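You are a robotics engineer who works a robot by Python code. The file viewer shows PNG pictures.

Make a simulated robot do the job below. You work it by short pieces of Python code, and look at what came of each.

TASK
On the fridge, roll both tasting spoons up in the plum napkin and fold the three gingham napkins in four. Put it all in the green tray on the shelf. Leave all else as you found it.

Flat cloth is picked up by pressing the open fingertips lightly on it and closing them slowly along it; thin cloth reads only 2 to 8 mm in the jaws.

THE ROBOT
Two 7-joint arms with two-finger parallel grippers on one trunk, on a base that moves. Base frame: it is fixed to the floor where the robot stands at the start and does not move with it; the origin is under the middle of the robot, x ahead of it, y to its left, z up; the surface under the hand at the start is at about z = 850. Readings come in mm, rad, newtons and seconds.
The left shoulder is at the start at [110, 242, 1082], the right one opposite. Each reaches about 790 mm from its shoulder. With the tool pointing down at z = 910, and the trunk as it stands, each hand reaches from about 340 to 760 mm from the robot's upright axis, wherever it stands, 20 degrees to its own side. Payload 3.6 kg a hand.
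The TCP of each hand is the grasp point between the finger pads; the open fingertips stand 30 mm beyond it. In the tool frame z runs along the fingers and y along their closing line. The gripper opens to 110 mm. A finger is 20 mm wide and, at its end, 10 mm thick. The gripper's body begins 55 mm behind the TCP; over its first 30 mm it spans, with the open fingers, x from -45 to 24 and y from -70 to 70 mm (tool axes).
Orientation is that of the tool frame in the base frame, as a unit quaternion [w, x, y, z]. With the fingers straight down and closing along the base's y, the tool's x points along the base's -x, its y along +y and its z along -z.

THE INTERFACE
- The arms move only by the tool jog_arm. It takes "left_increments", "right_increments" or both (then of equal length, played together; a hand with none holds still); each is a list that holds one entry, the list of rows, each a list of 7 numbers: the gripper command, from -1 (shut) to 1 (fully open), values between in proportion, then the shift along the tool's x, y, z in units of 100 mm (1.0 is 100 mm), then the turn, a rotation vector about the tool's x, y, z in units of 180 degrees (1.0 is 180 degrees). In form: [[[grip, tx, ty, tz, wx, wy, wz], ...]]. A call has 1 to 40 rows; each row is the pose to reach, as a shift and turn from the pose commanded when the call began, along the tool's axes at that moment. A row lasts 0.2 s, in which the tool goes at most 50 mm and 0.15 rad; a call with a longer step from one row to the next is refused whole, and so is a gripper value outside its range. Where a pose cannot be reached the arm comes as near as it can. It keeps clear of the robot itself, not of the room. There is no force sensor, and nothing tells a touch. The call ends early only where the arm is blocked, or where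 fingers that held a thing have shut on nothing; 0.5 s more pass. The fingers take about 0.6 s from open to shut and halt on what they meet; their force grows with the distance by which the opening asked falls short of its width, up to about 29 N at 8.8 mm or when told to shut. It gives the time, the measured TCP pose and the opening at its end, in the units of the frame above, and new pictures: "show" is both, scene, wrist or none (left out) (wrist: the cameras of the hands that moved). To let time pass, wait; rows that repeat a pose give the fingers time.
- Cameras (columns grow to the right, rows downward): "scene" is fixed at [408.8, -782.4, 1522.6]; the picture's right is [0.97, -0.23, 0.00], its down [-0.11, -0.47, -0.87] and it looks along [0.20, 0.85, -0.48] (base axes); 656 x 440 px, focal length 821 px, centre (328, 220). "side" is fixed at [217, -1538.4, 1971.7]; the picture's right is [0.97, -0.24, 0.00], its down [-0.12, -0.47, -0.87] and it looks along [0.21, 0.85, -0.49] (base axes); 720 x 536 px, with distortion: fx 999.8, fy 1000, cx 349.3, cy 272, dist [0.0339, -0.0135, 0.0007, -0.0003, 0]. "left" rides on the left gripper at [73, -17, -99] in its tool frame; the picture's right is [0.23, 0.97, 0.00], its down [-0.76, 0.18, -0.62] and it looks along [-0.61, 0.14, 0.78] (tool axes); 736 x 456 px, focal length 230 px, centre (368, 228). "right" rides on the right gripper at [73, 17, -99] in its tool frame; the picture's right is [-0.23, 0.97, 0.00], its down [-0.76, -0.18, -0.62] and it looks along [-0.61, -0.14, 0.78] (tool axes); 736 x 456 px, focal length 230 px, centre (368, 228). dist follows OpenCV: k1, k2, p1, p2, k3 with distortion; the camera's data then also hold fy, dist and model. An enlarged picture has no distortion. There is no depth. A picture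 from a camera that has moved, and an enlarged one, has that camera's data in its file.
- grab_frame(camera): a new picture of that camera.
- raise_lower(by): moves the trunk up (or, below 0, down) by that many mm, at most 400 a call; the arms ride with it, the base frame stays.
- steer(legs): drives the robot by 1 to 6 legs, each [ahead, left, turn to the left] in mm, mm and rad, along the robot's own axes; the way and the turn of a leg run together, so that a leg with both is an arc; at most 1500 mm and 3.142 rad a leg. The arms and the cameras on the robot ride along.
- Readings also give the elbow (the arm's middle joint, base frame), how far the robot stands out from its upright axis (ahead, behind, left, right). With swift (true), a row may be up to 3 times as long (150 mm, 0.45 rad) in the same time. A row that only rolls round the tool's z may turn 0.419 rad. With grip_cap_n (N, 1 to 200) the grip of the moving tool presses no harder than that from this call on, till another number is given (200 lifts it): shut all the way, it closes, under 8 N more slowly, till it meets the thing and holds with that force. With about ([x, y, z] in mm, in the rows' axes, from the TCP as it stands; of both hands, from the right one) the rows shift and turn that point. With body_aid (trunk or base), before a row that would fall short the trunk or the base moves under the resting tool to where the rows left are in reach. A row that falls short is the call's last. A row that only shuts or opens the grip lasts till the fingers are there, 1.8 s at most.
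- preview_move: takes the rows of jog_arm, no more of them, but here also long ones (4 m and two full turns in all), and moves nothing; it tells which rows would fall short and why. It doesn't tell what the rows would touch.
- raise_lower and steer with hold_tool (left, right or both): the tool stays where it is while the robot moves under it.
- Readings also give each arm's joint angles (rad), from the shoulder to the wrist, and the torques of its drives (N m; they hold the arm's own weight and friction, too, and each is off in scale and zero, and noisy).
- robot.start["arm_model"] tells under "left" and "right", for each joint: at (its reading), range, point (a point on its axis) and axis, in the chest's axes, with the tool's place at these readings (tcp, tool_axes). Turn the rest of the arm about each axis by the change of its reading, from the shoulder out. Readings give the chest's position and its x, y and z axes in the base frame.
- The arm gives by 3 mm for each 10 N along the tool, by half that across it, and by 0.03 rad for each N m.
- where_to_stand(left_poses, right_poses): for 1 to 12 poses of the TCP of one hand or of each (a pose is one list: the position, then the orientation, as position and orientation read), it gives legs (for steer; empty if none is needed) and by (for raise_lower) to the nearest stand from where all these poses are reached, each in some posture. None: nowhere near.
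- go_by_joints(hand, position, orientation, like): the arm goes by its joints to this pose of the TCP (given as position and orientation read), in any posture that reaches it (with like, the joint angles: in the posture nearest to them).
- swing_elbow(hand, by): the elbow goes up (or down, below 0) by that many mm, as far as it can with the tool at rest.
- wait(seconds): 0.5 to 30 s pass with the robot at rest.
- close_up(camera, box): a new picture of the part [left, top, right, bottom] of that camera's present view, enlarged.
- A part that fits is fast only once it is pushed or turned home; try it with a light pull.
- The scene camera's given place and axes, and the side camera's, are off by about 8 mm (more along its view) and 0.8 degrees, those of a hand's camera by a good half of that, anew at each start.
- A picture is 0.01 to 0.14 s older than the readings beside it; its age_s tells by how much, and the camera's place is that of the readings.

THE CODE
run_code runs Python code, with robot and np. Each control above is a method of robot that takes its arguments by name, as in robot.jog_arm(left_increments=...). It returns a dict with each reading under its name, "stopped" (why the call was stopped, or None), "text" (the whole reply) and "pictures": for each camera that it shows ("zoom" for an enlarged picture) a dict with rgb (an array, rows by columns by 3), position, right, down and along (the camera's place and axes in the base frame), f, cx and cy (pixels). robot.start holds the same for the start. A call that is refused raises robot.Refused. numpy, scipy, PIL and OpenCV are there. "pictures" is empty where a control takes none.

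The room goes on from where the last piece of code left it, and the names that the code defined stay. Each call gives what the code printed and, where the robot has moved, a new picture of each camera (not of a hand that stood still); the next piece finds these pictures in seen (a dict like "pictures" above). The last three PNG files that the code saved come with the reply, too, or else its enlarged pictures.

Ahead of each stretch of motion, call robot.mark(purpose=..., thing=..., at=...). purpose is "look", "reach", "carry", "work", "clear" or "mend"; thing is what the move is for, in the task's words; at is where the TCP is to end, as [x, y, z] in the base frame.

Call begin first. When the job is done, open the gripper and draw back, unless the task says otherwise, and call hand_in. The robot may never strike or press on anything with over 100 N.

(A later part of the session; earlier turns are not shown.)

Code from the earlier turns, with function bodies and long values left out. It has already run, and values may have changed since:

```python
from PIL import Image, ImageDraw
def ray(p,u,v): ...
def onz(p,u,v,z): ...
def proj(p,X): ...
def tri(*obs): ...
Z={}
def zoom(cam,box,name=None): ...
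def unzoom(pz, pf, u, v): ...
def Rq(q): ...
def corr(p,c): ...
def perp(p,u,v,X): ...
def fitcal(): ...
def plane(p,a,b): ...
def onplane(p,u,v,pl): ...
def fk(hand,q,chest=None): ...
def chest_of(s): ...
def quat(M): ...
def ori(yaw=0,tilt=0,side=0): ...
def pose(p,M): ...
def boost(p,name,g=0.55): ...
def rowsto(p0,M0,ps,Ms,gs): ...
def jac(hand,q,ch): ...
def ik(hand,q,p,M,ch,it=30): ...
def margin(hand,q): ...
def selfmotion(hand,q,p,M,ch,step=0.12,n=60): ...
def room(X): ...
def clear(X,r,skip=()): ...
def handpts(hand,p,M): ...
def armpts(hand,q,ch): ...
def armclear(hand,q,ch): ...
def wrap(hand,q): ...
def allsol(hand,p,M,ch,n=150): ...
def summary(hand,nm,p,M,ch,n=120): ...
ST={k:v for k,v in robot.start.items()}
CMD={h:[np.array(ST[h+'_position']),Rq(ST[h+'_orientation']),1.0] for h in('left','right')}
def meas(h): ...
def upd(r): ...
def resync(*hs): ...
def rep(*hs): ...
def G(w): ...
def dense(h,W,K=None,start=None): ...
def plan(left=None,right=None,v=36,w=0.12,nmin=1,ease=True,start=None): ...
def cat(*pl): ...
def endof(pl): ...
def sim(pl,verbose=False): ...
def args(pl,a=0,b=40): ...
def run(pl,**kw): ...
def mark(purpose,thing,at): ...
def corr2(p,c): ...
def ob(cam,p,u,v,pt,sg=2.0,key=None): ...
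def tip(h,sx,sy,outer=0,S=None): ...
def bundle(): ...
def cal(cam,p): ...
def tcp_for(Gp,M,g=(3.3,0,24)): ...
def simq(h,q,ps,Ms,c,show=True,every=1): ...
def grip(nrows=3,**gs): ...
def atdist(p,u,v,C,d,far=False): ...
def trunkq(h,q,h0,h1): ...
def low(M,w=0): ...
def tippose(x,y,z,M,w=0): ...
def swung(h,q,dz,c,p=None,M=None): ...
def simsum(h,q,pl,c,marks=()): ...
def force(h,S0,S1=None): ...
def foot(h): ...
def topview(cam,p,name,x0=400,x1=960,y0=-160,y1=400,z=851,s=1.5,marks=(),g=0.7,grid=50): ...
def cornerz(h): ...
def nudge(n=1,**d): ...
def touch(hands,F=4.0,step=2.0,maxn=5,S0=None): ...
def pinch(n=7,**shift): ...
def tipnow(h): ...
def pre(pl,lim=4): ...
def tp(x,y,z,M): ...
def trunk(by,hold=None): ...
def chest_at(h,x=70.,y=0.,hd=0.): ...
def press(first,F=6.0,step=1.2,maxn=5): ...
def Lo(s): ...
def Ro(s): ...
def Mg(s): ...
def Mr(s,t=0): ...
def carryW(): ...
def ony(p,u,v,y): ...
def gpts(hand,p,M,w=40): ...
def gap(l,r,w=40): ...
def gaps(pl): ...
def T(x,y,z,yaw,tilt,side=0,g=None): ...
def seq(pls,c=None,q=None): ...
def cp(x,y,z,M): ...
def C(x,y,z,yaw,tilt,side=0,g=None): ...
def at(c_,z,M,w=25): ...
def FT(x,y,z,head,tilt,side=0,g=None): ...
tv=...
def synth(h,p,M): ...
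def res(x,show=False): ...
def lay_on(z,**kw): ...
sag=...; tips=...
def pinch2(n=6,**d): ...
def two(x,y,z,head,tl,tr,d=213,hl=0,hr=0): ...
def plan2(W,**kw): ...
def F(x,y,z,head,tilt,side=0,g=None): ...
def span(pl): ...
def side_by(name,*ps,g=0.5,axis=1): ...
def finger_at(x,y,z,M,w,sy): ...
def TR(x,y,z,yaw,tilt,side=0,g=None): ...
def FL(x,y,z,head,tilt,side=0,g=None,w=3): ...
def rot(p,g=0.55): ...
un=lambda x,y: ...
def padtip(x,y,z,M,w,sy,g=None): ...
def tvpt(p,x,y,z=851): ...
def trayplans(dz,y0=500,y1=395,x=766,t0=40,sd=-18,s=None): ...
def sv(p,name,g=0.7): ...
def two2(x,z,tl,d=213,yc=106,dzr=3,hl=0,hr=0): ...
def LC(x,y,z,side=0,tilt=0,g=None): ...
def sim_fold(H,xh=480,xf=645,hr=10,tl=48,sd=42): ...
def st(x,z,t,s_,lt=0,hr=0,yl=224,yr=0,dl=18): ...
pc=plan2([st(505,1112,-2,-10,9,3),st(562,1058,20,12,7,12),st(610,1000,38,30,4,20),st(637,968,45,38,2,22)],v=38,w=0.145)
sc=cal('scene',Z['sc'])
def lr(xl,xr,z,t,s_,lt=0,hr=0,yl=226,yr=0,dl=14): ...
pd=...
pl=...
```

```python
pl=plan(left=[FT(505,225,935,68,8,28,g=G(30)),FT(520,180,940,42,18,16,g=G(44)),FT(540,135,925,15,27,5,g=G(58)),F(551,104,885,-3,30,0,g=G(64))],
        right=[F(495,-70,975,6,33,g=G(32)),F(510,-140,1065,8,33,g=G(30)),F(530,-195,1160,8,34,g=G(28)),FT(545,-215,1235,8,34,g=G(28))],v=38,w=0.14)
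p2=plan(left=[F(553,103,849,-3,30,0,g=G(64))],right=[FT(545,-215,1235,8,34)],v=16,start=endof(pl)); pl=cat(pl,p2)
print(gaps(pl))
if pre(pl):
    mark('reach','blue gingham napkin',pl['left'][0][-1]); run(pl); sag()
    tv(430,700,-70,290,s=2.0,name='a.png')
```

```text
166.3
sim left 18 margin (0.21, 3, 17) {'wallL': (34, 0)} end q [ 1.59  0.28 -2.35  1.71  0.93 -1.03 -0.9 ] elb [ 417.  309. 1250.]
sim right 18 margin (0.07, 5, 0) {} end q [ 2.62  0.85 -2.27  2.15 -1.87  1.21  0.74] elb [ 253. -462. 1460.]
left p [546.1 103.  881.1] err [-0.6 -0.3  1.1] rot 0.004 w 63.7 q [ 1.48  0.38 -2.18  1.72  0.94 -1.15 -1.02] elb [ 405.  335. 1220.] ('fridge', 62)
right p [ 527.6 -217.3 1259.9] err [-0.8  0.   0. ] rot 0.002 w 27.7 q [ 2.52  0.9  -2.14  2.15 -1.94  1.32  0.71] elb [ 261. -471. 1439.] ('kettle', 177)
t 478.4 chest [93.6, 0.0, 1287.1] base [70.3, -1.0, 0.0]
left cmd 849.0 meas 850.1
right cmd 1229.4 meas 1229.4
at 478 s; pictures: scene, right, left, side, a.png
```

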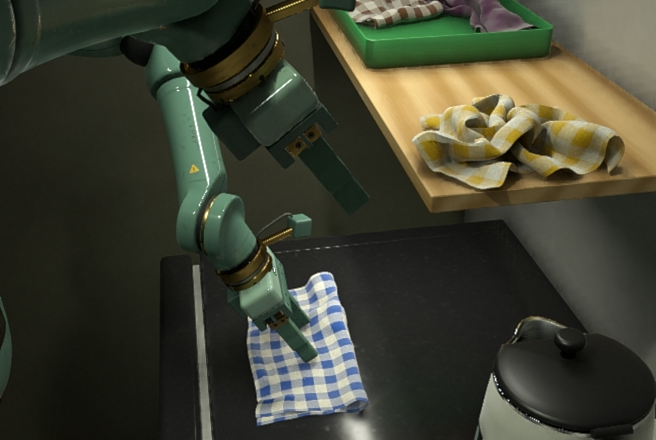

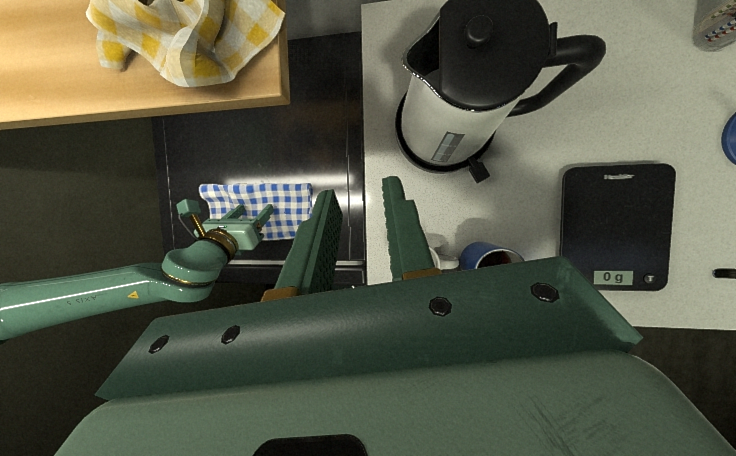

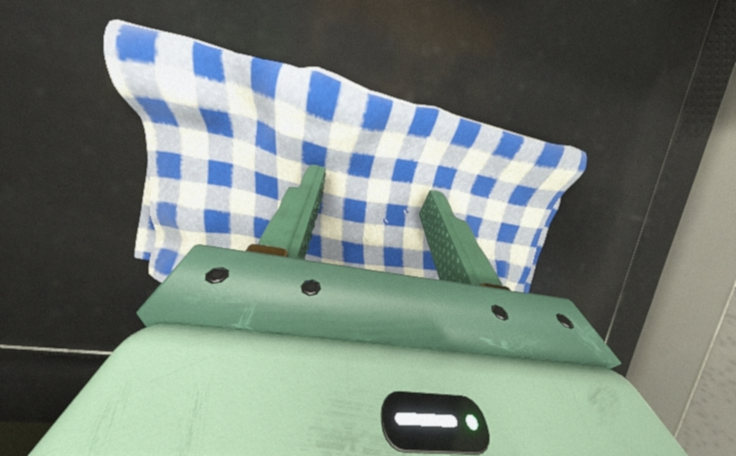

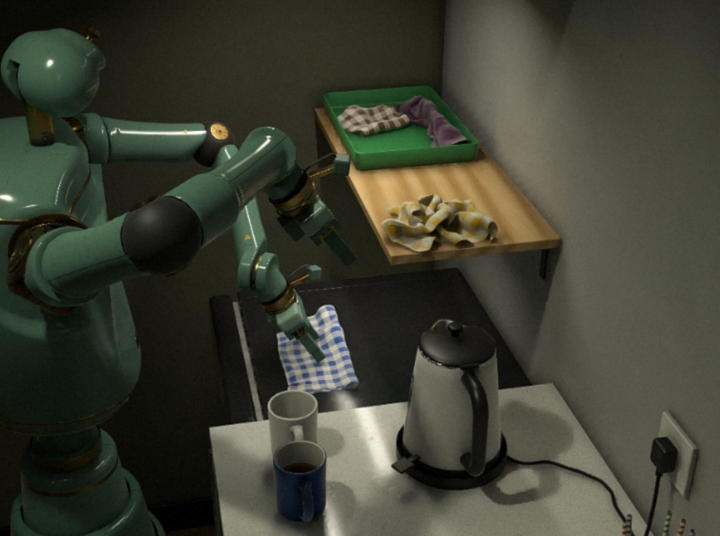

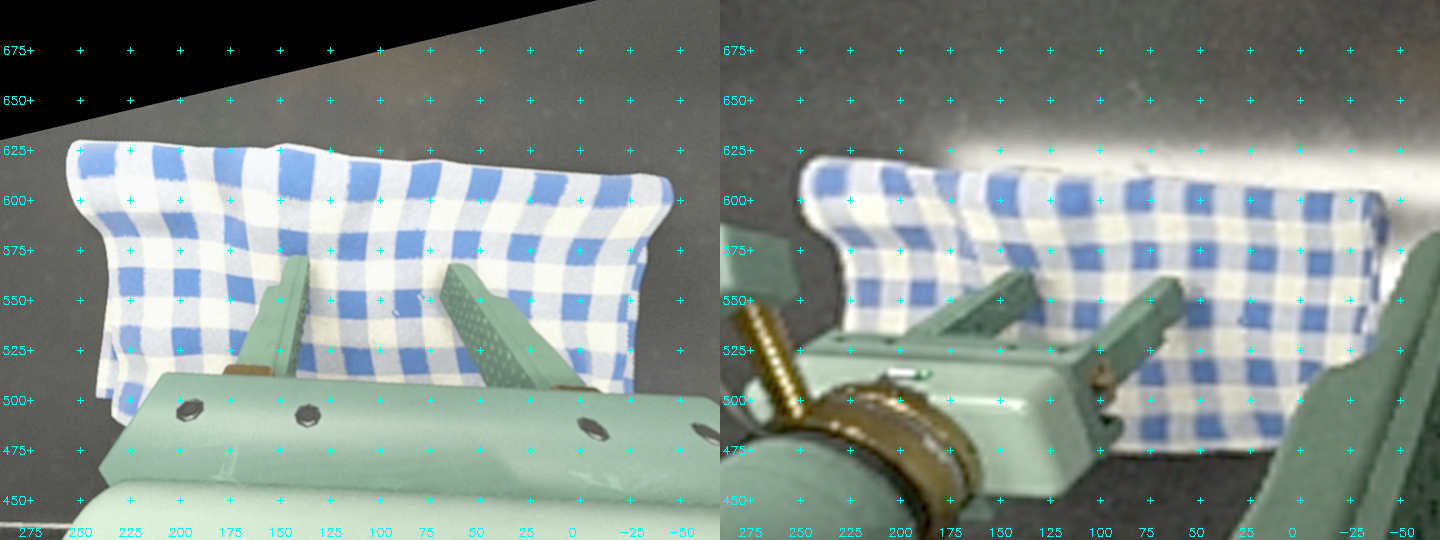

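```python
pinch2(8,left=(-5.2,[0,0,0])); sag()
a=zoom('left',(200,40,560,280),'l')
pl=plan(left=[F(554,104,880,-3,30),F(557,108,925,-3,30),F(562,118,970,-2,30),F(568,135,1004,-2,30)],v=26)
if ST['left_grip_width']>1.5 and pre(pl):
    mark('work','blue gingham napkin',pl['left'][0][-1]); run(pl)
    c=zoom('scene',(220,170,420,360),'sc'); d=zoom('right',(120,140,280,270),'r')
    side_by('b.png',c,d); sv(a,'a.png',1)
```

```text
left p [546.3 102.4 878.4] err [-0.4 -0.9  3.6] rot 0.006 w 7.9 q [ 1.47  0.38 -2.18  1.72  0.93 -1.14 -1.02] elb [ 405.  334. 1218.] ('fridge', 59)
t 486.7 chest [93.1, -0.3, 1287.1] base [70.3, -1.0, 0.0]
left cmd 843.8 meas 847.4
right cmd 1229.4 meas 1229.4
sim left 8 margin (0.39, 3, 0) {'shelf': (44, 7)} end q [ 1.85  0.56 -2.11  1.98  1.32 -1.24 -1.18] elb [ 387.  385. 1329.]
left p [ 560.8  134.8 1036.5] err [-0.9 -0.4  1.5] rot 0.005 w 3.0 q [ 1.84  0.56 -2.1   1.99  1.32 -1.26 -1.17] elb [ 388.  388. 1326.] ('shelf', 46)
t 488.7 chest [93.6, 0.0, 1287.1] base [70.2, -1.0, 0.0]
at 489 s; pictures: scene, left, side, b.png, a.png
```

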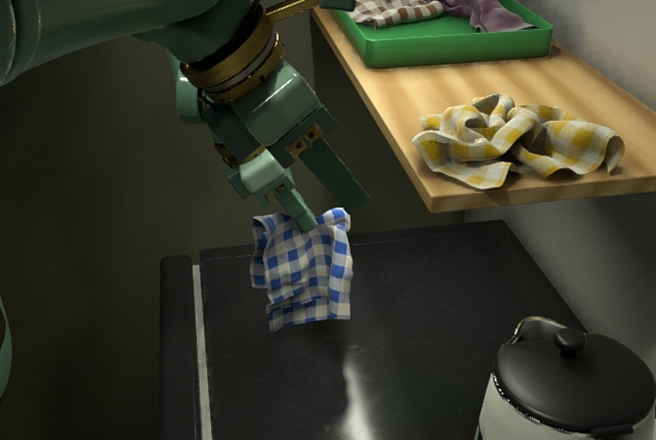

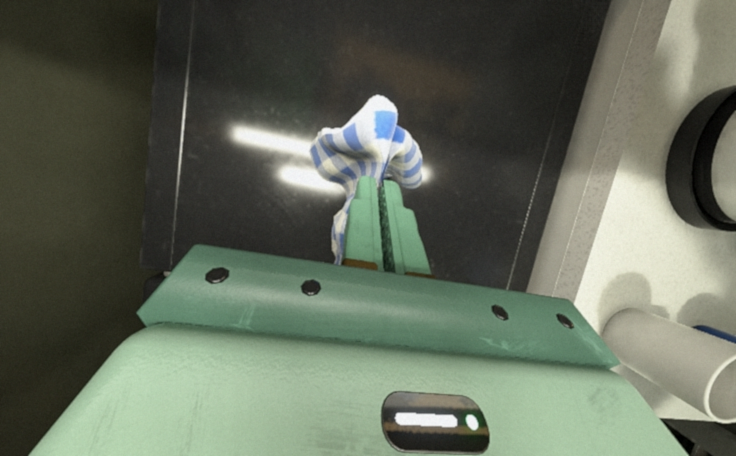

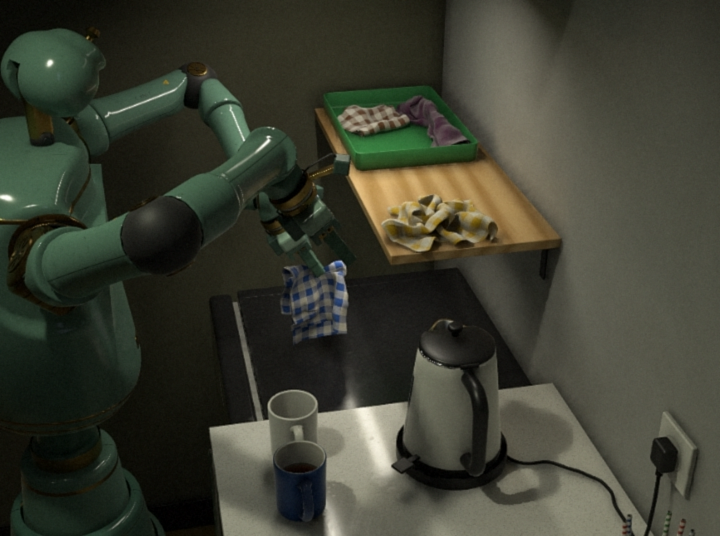

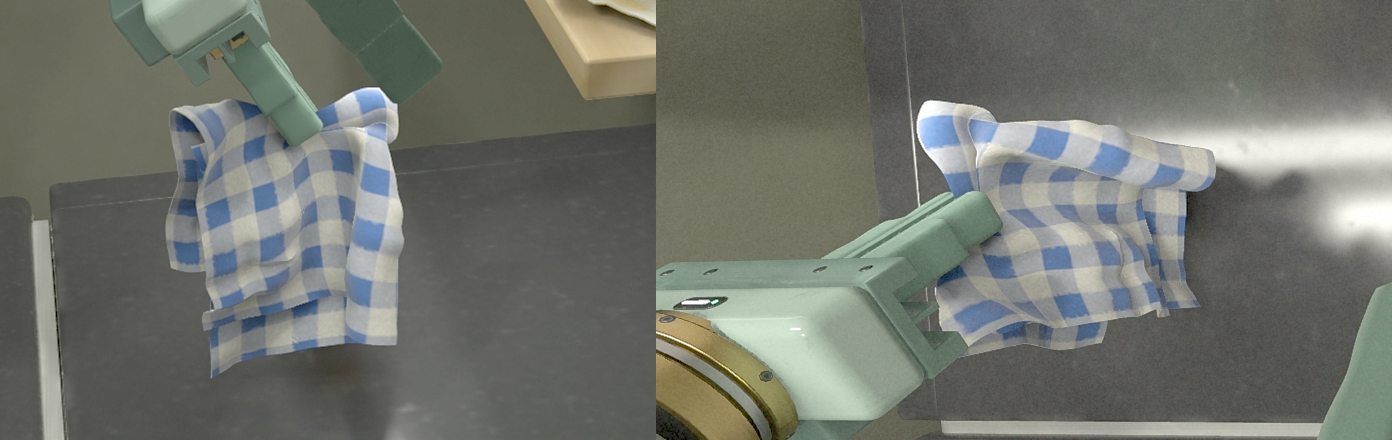

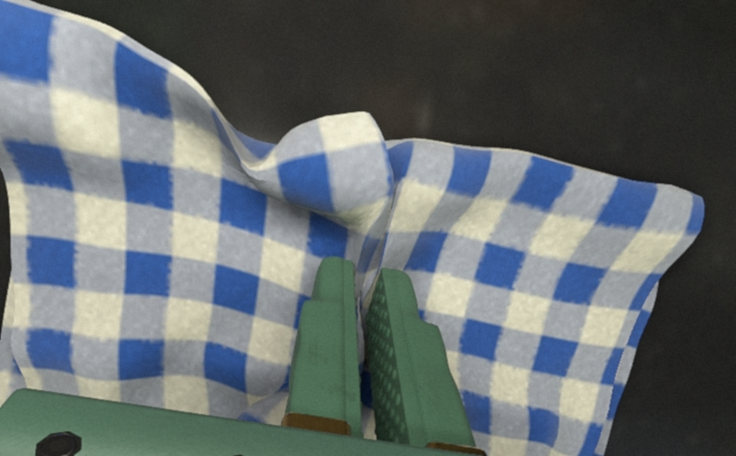

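```python
c=zoom('scene',(240,195,360,340),'sc'); d=zoom('right',(170,175,260,255),'r')
im=np.hstack([np.array(Image.fromarray(c['rgb'][:,130:530]).resize((800,880),Image.LANCZOS)),np.array(Image.fromarray(d['rgb'][:440,130:580]).resize((900,880),Image.LANCZOS))])
Image.fromarray((255*(im/255.)**0.6).astype(np.uint8)).save('b.png')
```

```text
at 489 s; pictures: b.png
```

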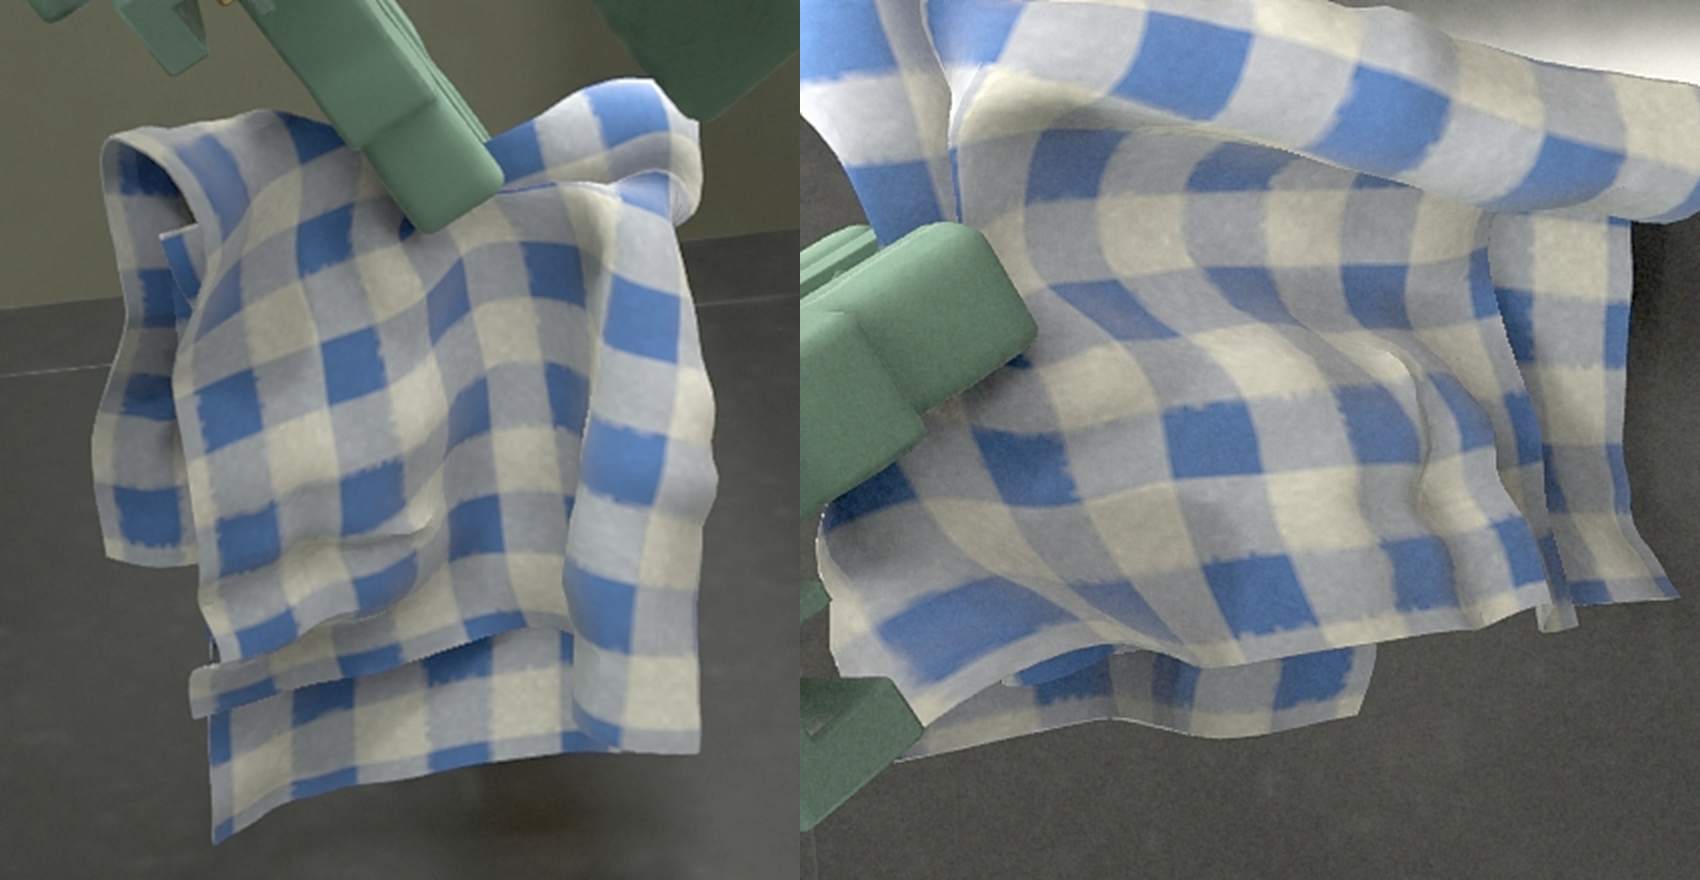

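```python
pl=plan(left=[F(570,90,1004,-2,30,2),F(572,52,996,-2,30,6),F(573,62,972,-2,30,10),F(574,90,942,-2,30,15),F(575,122,910,-2,30,20),F(576,155,878,-2,30,25),FL(577,178,856,-2,30,27),FL(577,184,848.5,-2,30,27)],v=24)
if pre(pl):
    mark('work','blue gingham napkin',pl['left'][0][-1]); run(pl); sag()
    tv(450,720,0,260,s=2.6,name='a.png')
    c=zoom('left',(330,60,580,280),'l'); d=zoom('scene',(240,270,420,400),'sc')
    side_by('b.png',c,d)
```

```text
sim left 14 margin (0.36, 3, 13) {'shelf': (36, 3), 'fridge': (31, 13)} end q [ 1.47  0.76 -2.21  1.6   0.9  -0.19 -1.81] elb [ 348.  440. 1227.]
left p [572.3 197.3 882.9] err [-0.5 -0.5  1.7] rot 0.002 w 3.0 q [ 1.48  0.77 -2.22  1.61  0.87 -0.19 -1.78] elb [ 348.  441. 1229.] ('fridge', 33)
t 492.6 chest [93.8, -0.2, 1286.1] base [70.2, -1.0, 0.0]
left cmd 848.5 meas 850.2
right cmd 1229.4 meas 1229.3
at 493 s; pictures: scene, left, side, a.png, b.png
```

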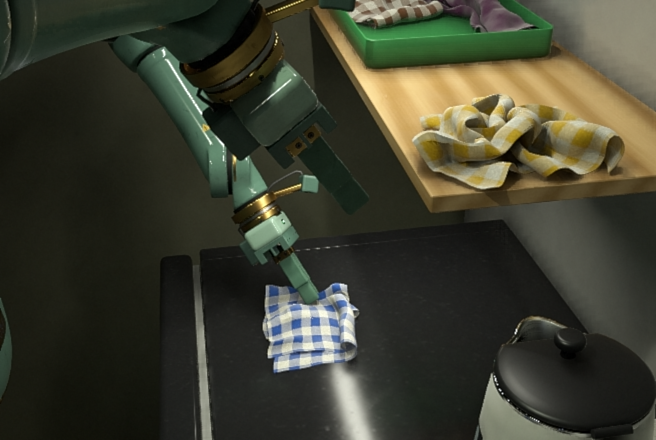

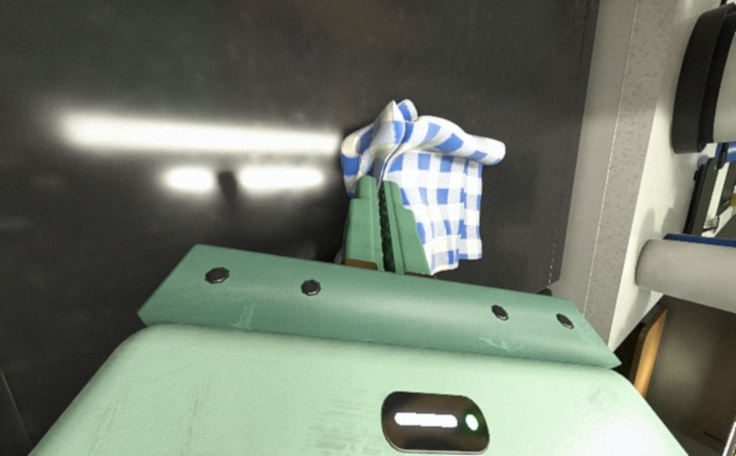

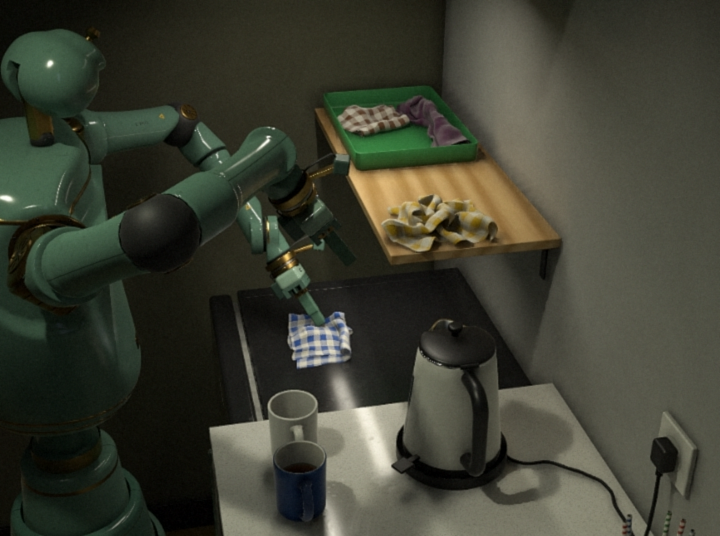

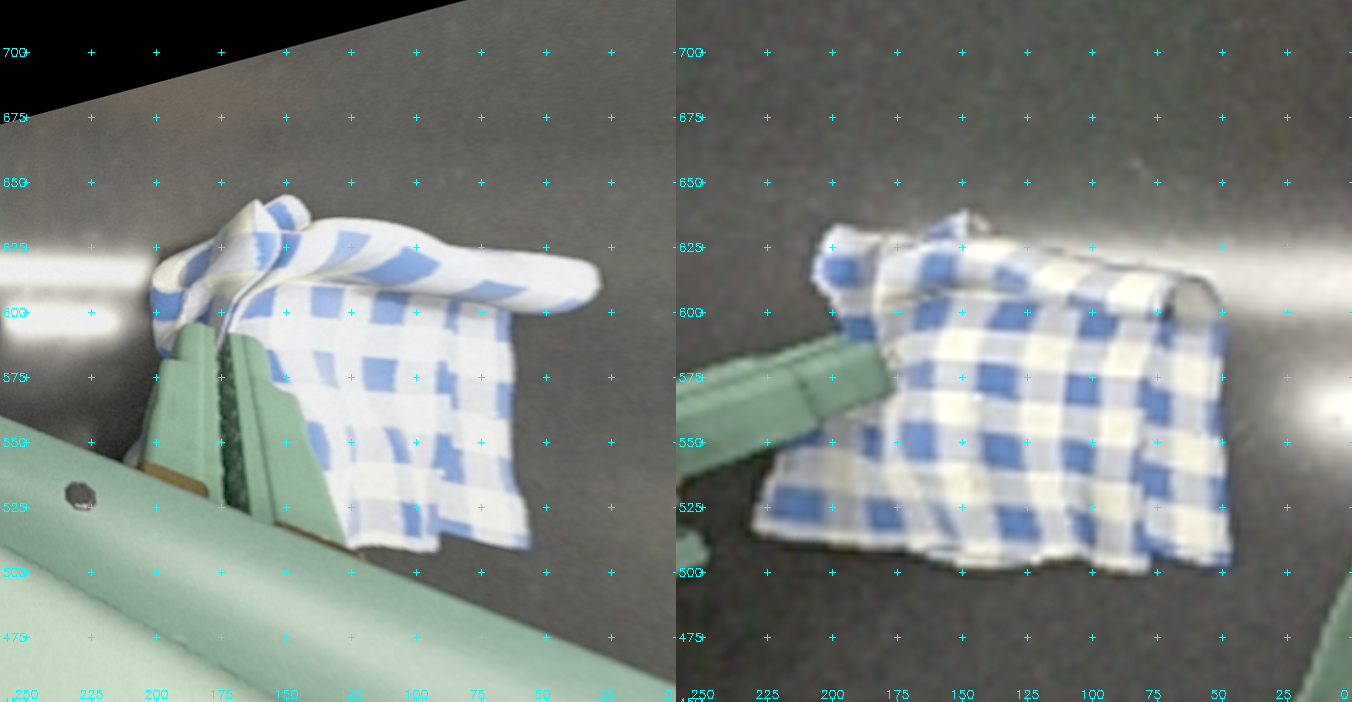

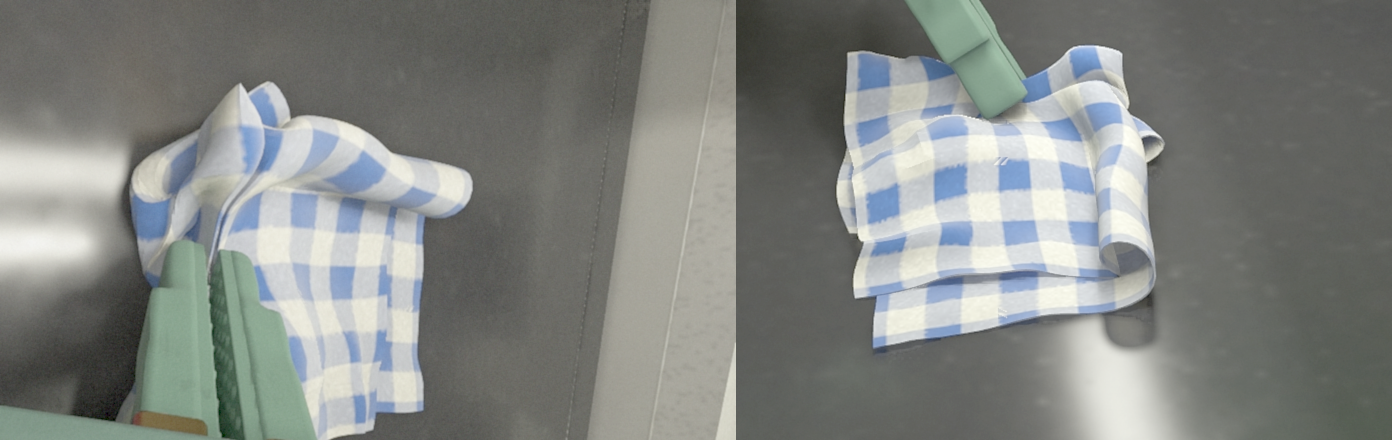

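```python
p1=plan(left=[FL(577,187,849,-2,30,27,g=G(22),w=22)],nmin=3,ease=False)
p2=plan(left=[F(562,202,885,-2,30,22,g=G(26)),F(545,170,925,-2,26,6,g=G(30))],v=26,start=endof(p1))
pl=cat(p1,p2)
if pre(pl):
    mark('clear','blue gingham napkin',pl['left'][0][-1]); run(pl)
    tv(450,720,0,260,s=2.6,name='a.png')
    c=zoom('left',(280,60,540,270),'l'); d=zoom('scene',(240,265,400,385),'sc')
    side_by('b.png',c,d)
```

```text
sim left 9 margin (0.32, 3, 2) {'fridge': (32, 0)} end q [ 1.66  0.71 -2.14  1.96  1.1  -1.02 -1.32] elb [ 365.  427. 1274.]
left p [540.5 172.6 957.2] err [-0.5 -0.7  1. ] rot 0.003 w 29.0 q [ 1.67  0.71 -2.15  1.97  1.1  -1.02 -1.31] elb [ 366.  426. 1276.] ('shelf', 88)
t 494.9 chest [93.9, -0.1, 1286.1] base [70.2, -1.0, 0.0]
at 495 s; pictures: scene, left, side, a.png, b.png
```

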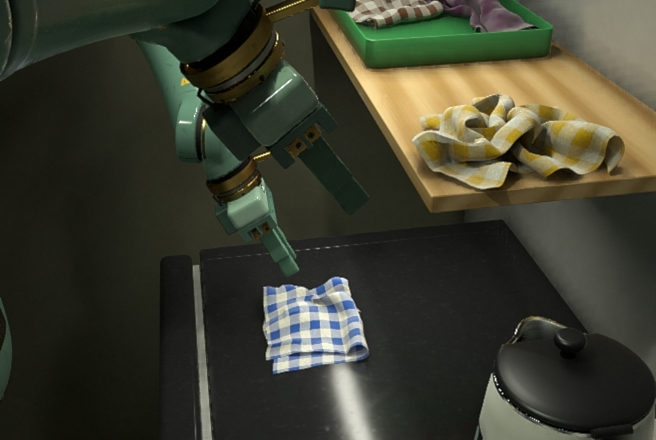

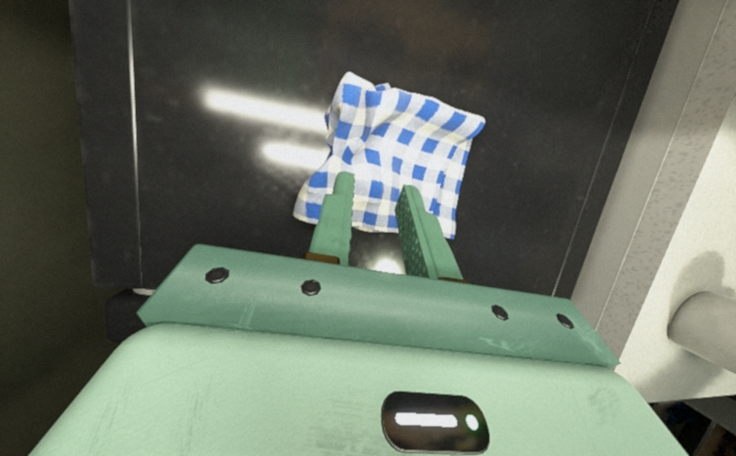

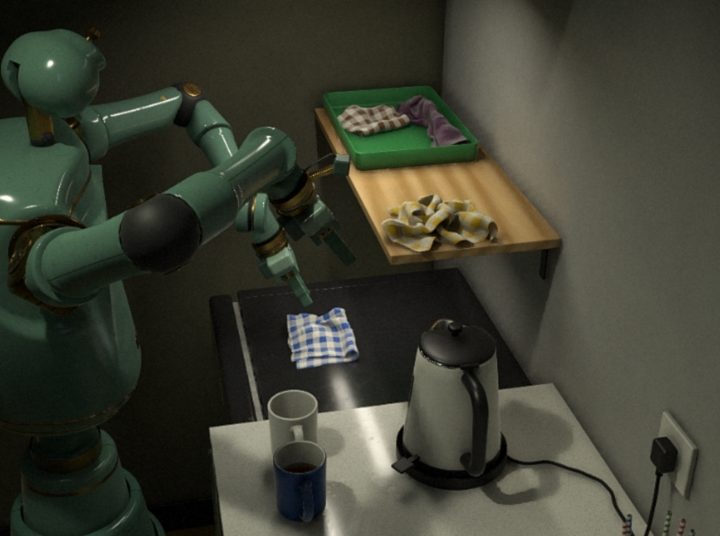

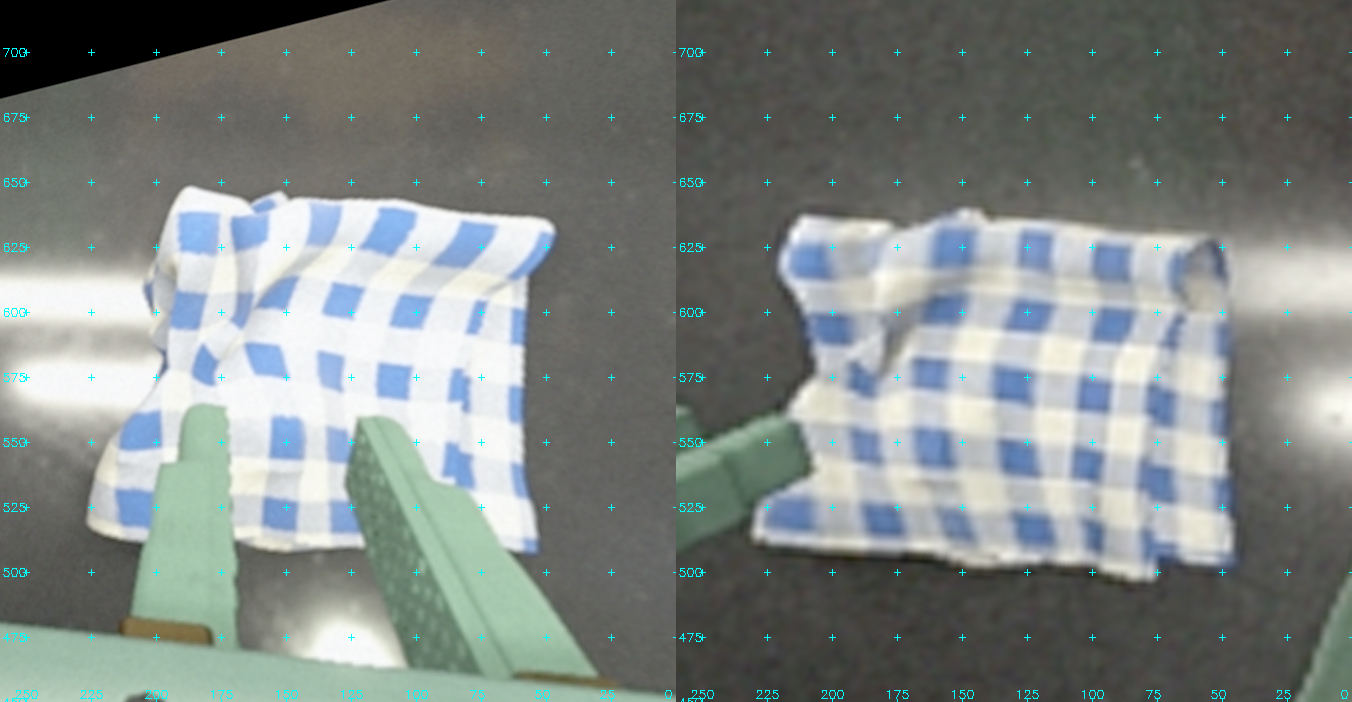

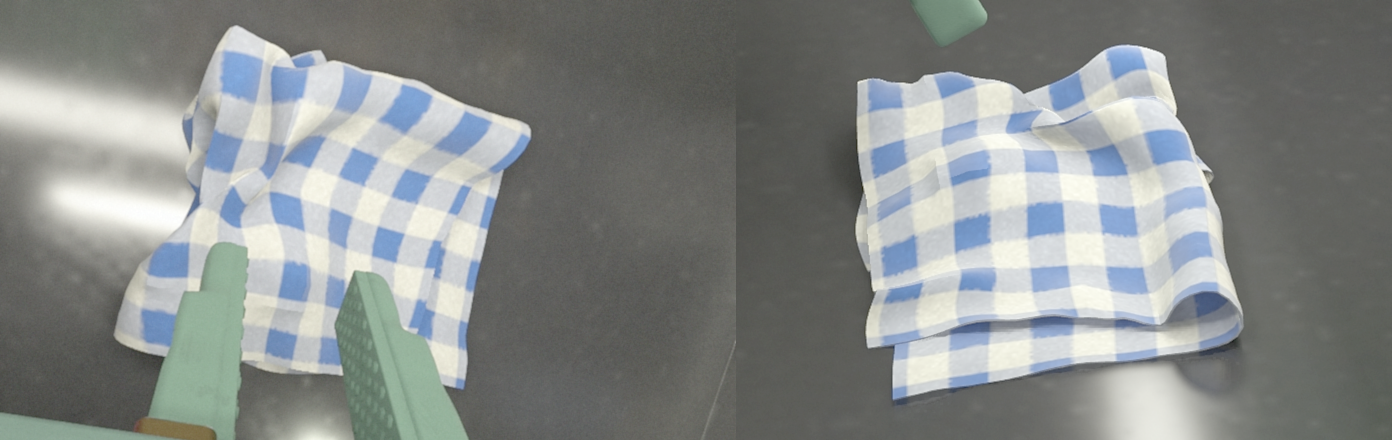

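```python
pl=plan(left=[F(556,115,915,-2,29,0,g=G(36)),F(566,90,875,-2,30,0,g=G(38)),F(567,88,849,-2,30,0,g=G(38))],v=26)
if pre(pl):
    mark('mend','blue gingham napkin',pl['left'][0][-1]); run(pl); sag()
    tv(480,680,0,200,s=3.4,name='a.png',cams=('left',)); tips('b.png',cams=('left',),box=(280,110,480,260),g=1)
```

```text
sim left 7 margin (0.43, 3, 0) {} end q [ 1.46  0.33 -2.13  1.64  0.99 -1.15 -1.06] elb [ 408.  320. 1213.]
left p [560.5  87.6 881. ] err [-0.2 -0.6  1. ] rot 0.006 w 37.0 q [ 1.45  0.34 -2.13  1.65  0.98 -1.17 -1.05] elb [ 408.  321. 1212.] ('fridge', 61)
t 496.6 chest [94.0, -0.2, 1286.1] base [70.3, -1.0, 0.0]
left cmd 849.0 meas 850.0
right cmd 1229.4 meas 1229.2
at 497 s; pictures: scene, left, side, a.png, b.png
```

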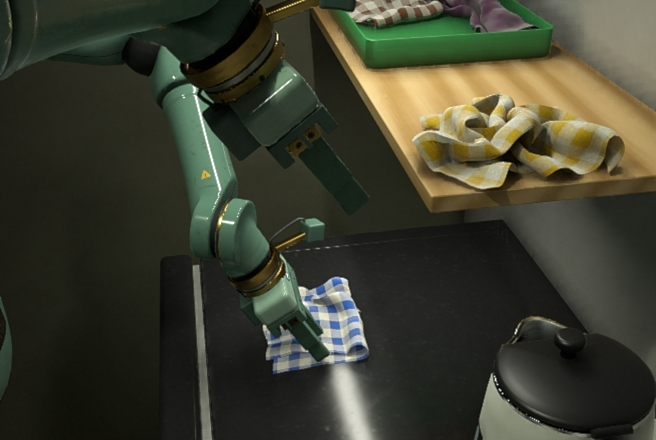

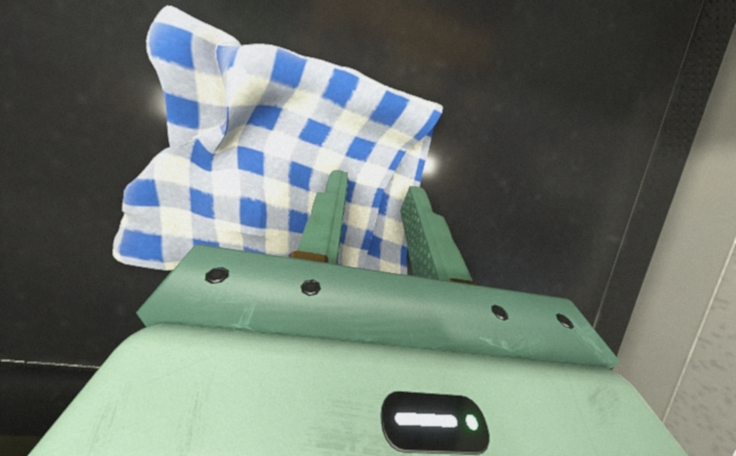

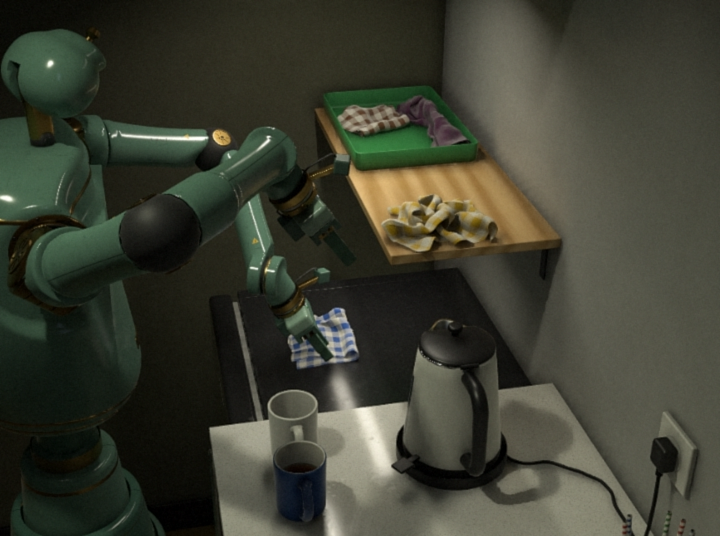

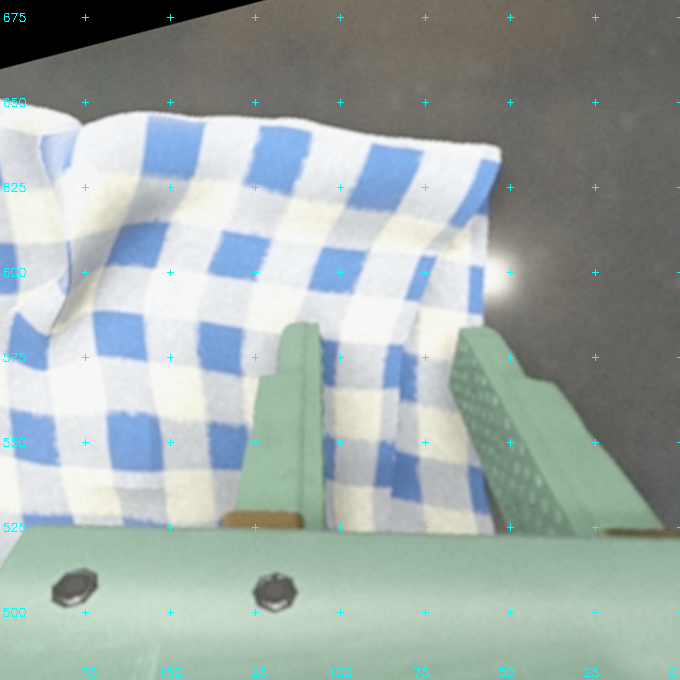

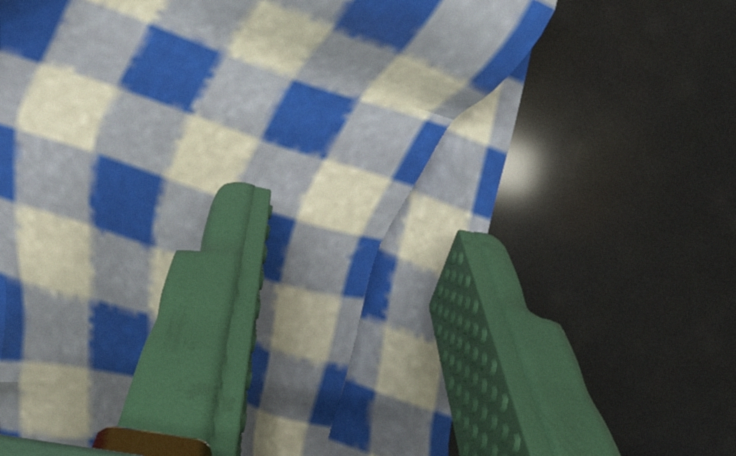

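```python
pl=plan(left=[F(567,88,844.2,-2,30,-1.0,g=G(38))],nmin=1,ease=False); run(pl)
pinch2(5,left=(0,[0,0,0])); sag()
a=zoom('left',(280,110,480,260),'l'); sv(a,'a.png',1)
pl=plan(left=[F(567,90,880,-2,30),F(567,100,930,-2,30),F(567,105,980,-2,30)],v=26)
if ST['left_grip_width']>1.5 and pre(pl):
    mark('work','blue gingham napkin',(567,30,1160)); run(pl)
    c=zoom('scene',(220,190,420,380),'sc'); d=zoom('right',(130,150,290,270),'r')
    side_by('b.png',c,d)
```

```text
left p [560.7  86.8 878.3] err [ 0.1 -0.9  3.1] rot 0.002 w 37.3 q [ 1.45  0.32 -2.13  1.63  1.   -1.18 -1.05] elb [ 408.  316. 1210.] ('fridge', 58)
t 497.2 chest [93.5, -0.3, 1286.2] base [70.2, -1.0, 0.0]
left p [560.6  86.9 878.4] err [-0.  -0.8  3.2] rot 0.007 w 8.9 q [ 1.44  0.32 -2.13  1.63  0.99 -1.19 -1.04] elb [ 408.  316. 1210.] ('fridge', 57)
t 504.3 chest [93.6, -0.3, 1286.1] base [70.3, -1.0, 0.0]
left cmd 844.0 meas 847.2
right cmd 1229.4 meas 1229.3
sim left 7 margin (0.44, 3, 0) {} end q [ 1.75  0.47 -2.06  1.92  1.29 -1.3  -1.11] elb [ 402.  361. 1303.]
left p [ 560.3  105.2 1011.6] err [-0.4 -0.   0.6] rot 0.002 w 1.7 q [ 1.75  0.47 -2.07  1.92  1.28 -1.3  -1.1 ] elb [ 402.  360. 1304.] ('shelf', 48)
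t 506.2 chest [93.7, -0.0, 1287.3] base [70.2, -1.0, 0.0]
at 506 s; pictures: scene, left, side, a.png, b.png
```

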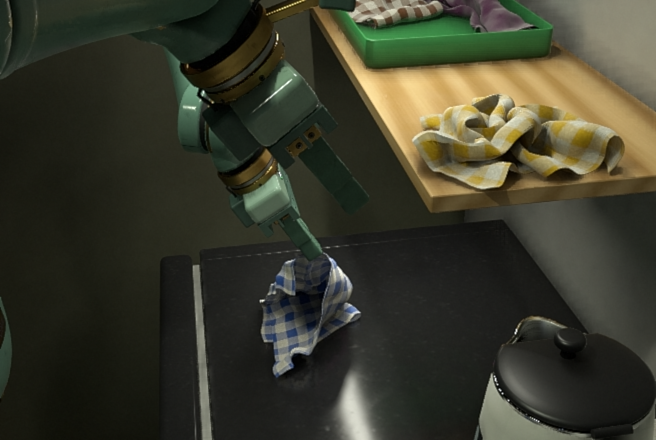

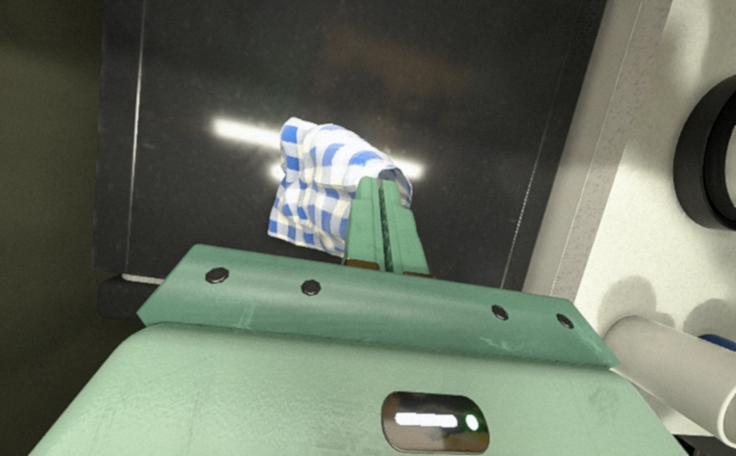

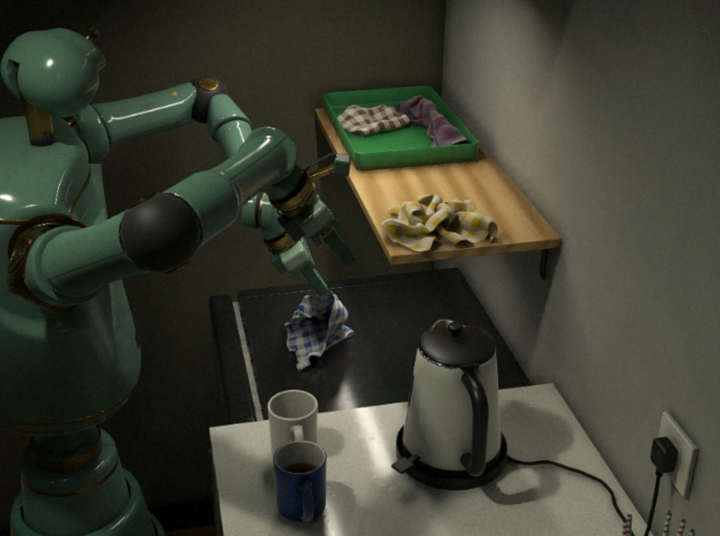

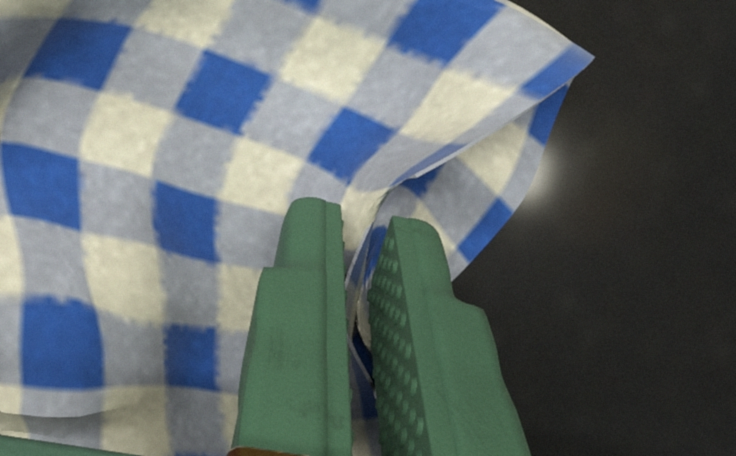

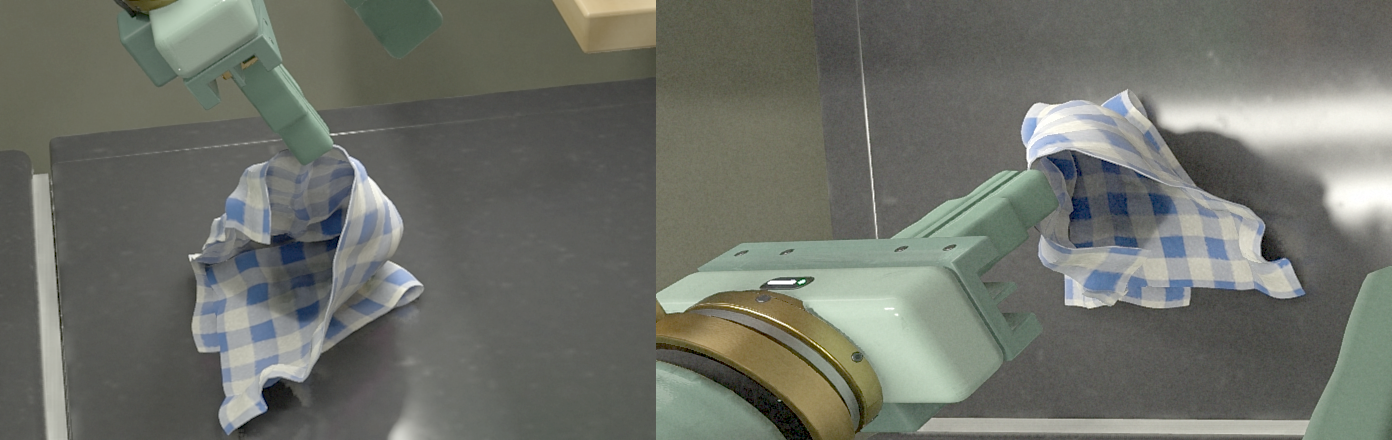

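```python
c=zoom('scene',(255,240,365,380),'sc'); d=zoom('right',(195,170,290,245),'r')
im=np.hstack([np.array(Image.fromarray(c['rgb'][:,130:530]).resize((800,880),Image.LANCZOS)),np.array(Image.fromarray(d['rgb'][:440,100:550]).resize((900,880),Image.LANCZOS))])
Image.fromarray((255*(im/255.)**0.55).astype(np.uint8)).save('b.png')
```

```text
at 506 s; pictures: b.png
```

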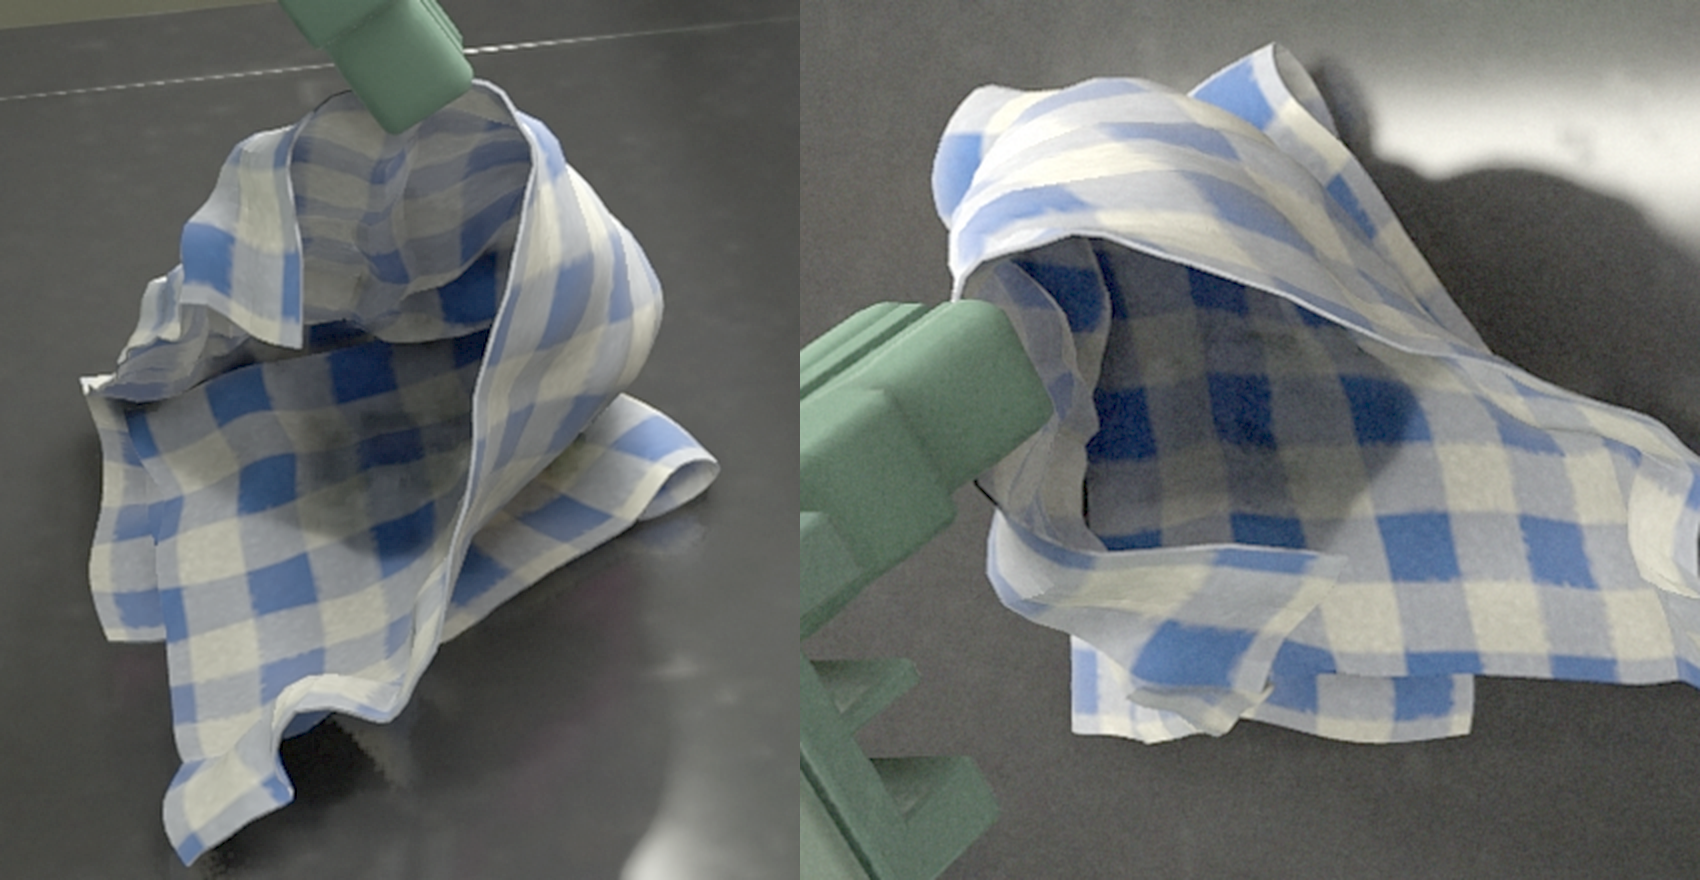

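```python
sc=cal('scene',Z['sc']); rr=cal('right',Z['r'])
S_=lambda x,y:(130+x/2,y/2); R_=lambda x,y:(100+(x-800)/2,y/2)
for n,a,b in[('B',(302,348),(1345,557)),('BC 15',(300,275),(1262,548)),('BC 30',(298,230),(1210,547)),('AB sq',(235,318),(1285,625)),('AB2',(185,302),(1255,690)),('A',(105,638),(1472,733)),('E2',(715,465),(1275,45))]:
    print(n,tri((sc,*S_(*a)),(rr,*R_(*b))))
```

```text
B (array([539.413,  59.394, 958.74 ]), [2.4, 2.4])
BC 15 (array([540.915,  63.523, 972.634]), [1.8, 1.8])
BC 30 (array([541.323,  65.306, 981.772]), [1.6, 1.6])
AB sq (array([528.594,  69.72 , 960.701]), [1.9, 1.9])
AB2 (array([518.998,  73.483, 963.762]), [2.4, 2.4])
A (array([502.911, 105.831, 861.05 ]), [1.9, 1.9])
E2 (array([639.958, 130.595, 864.62 ]), [3.2, 3.2])
at 506 s; pictures: none, as the robot has not moved
```

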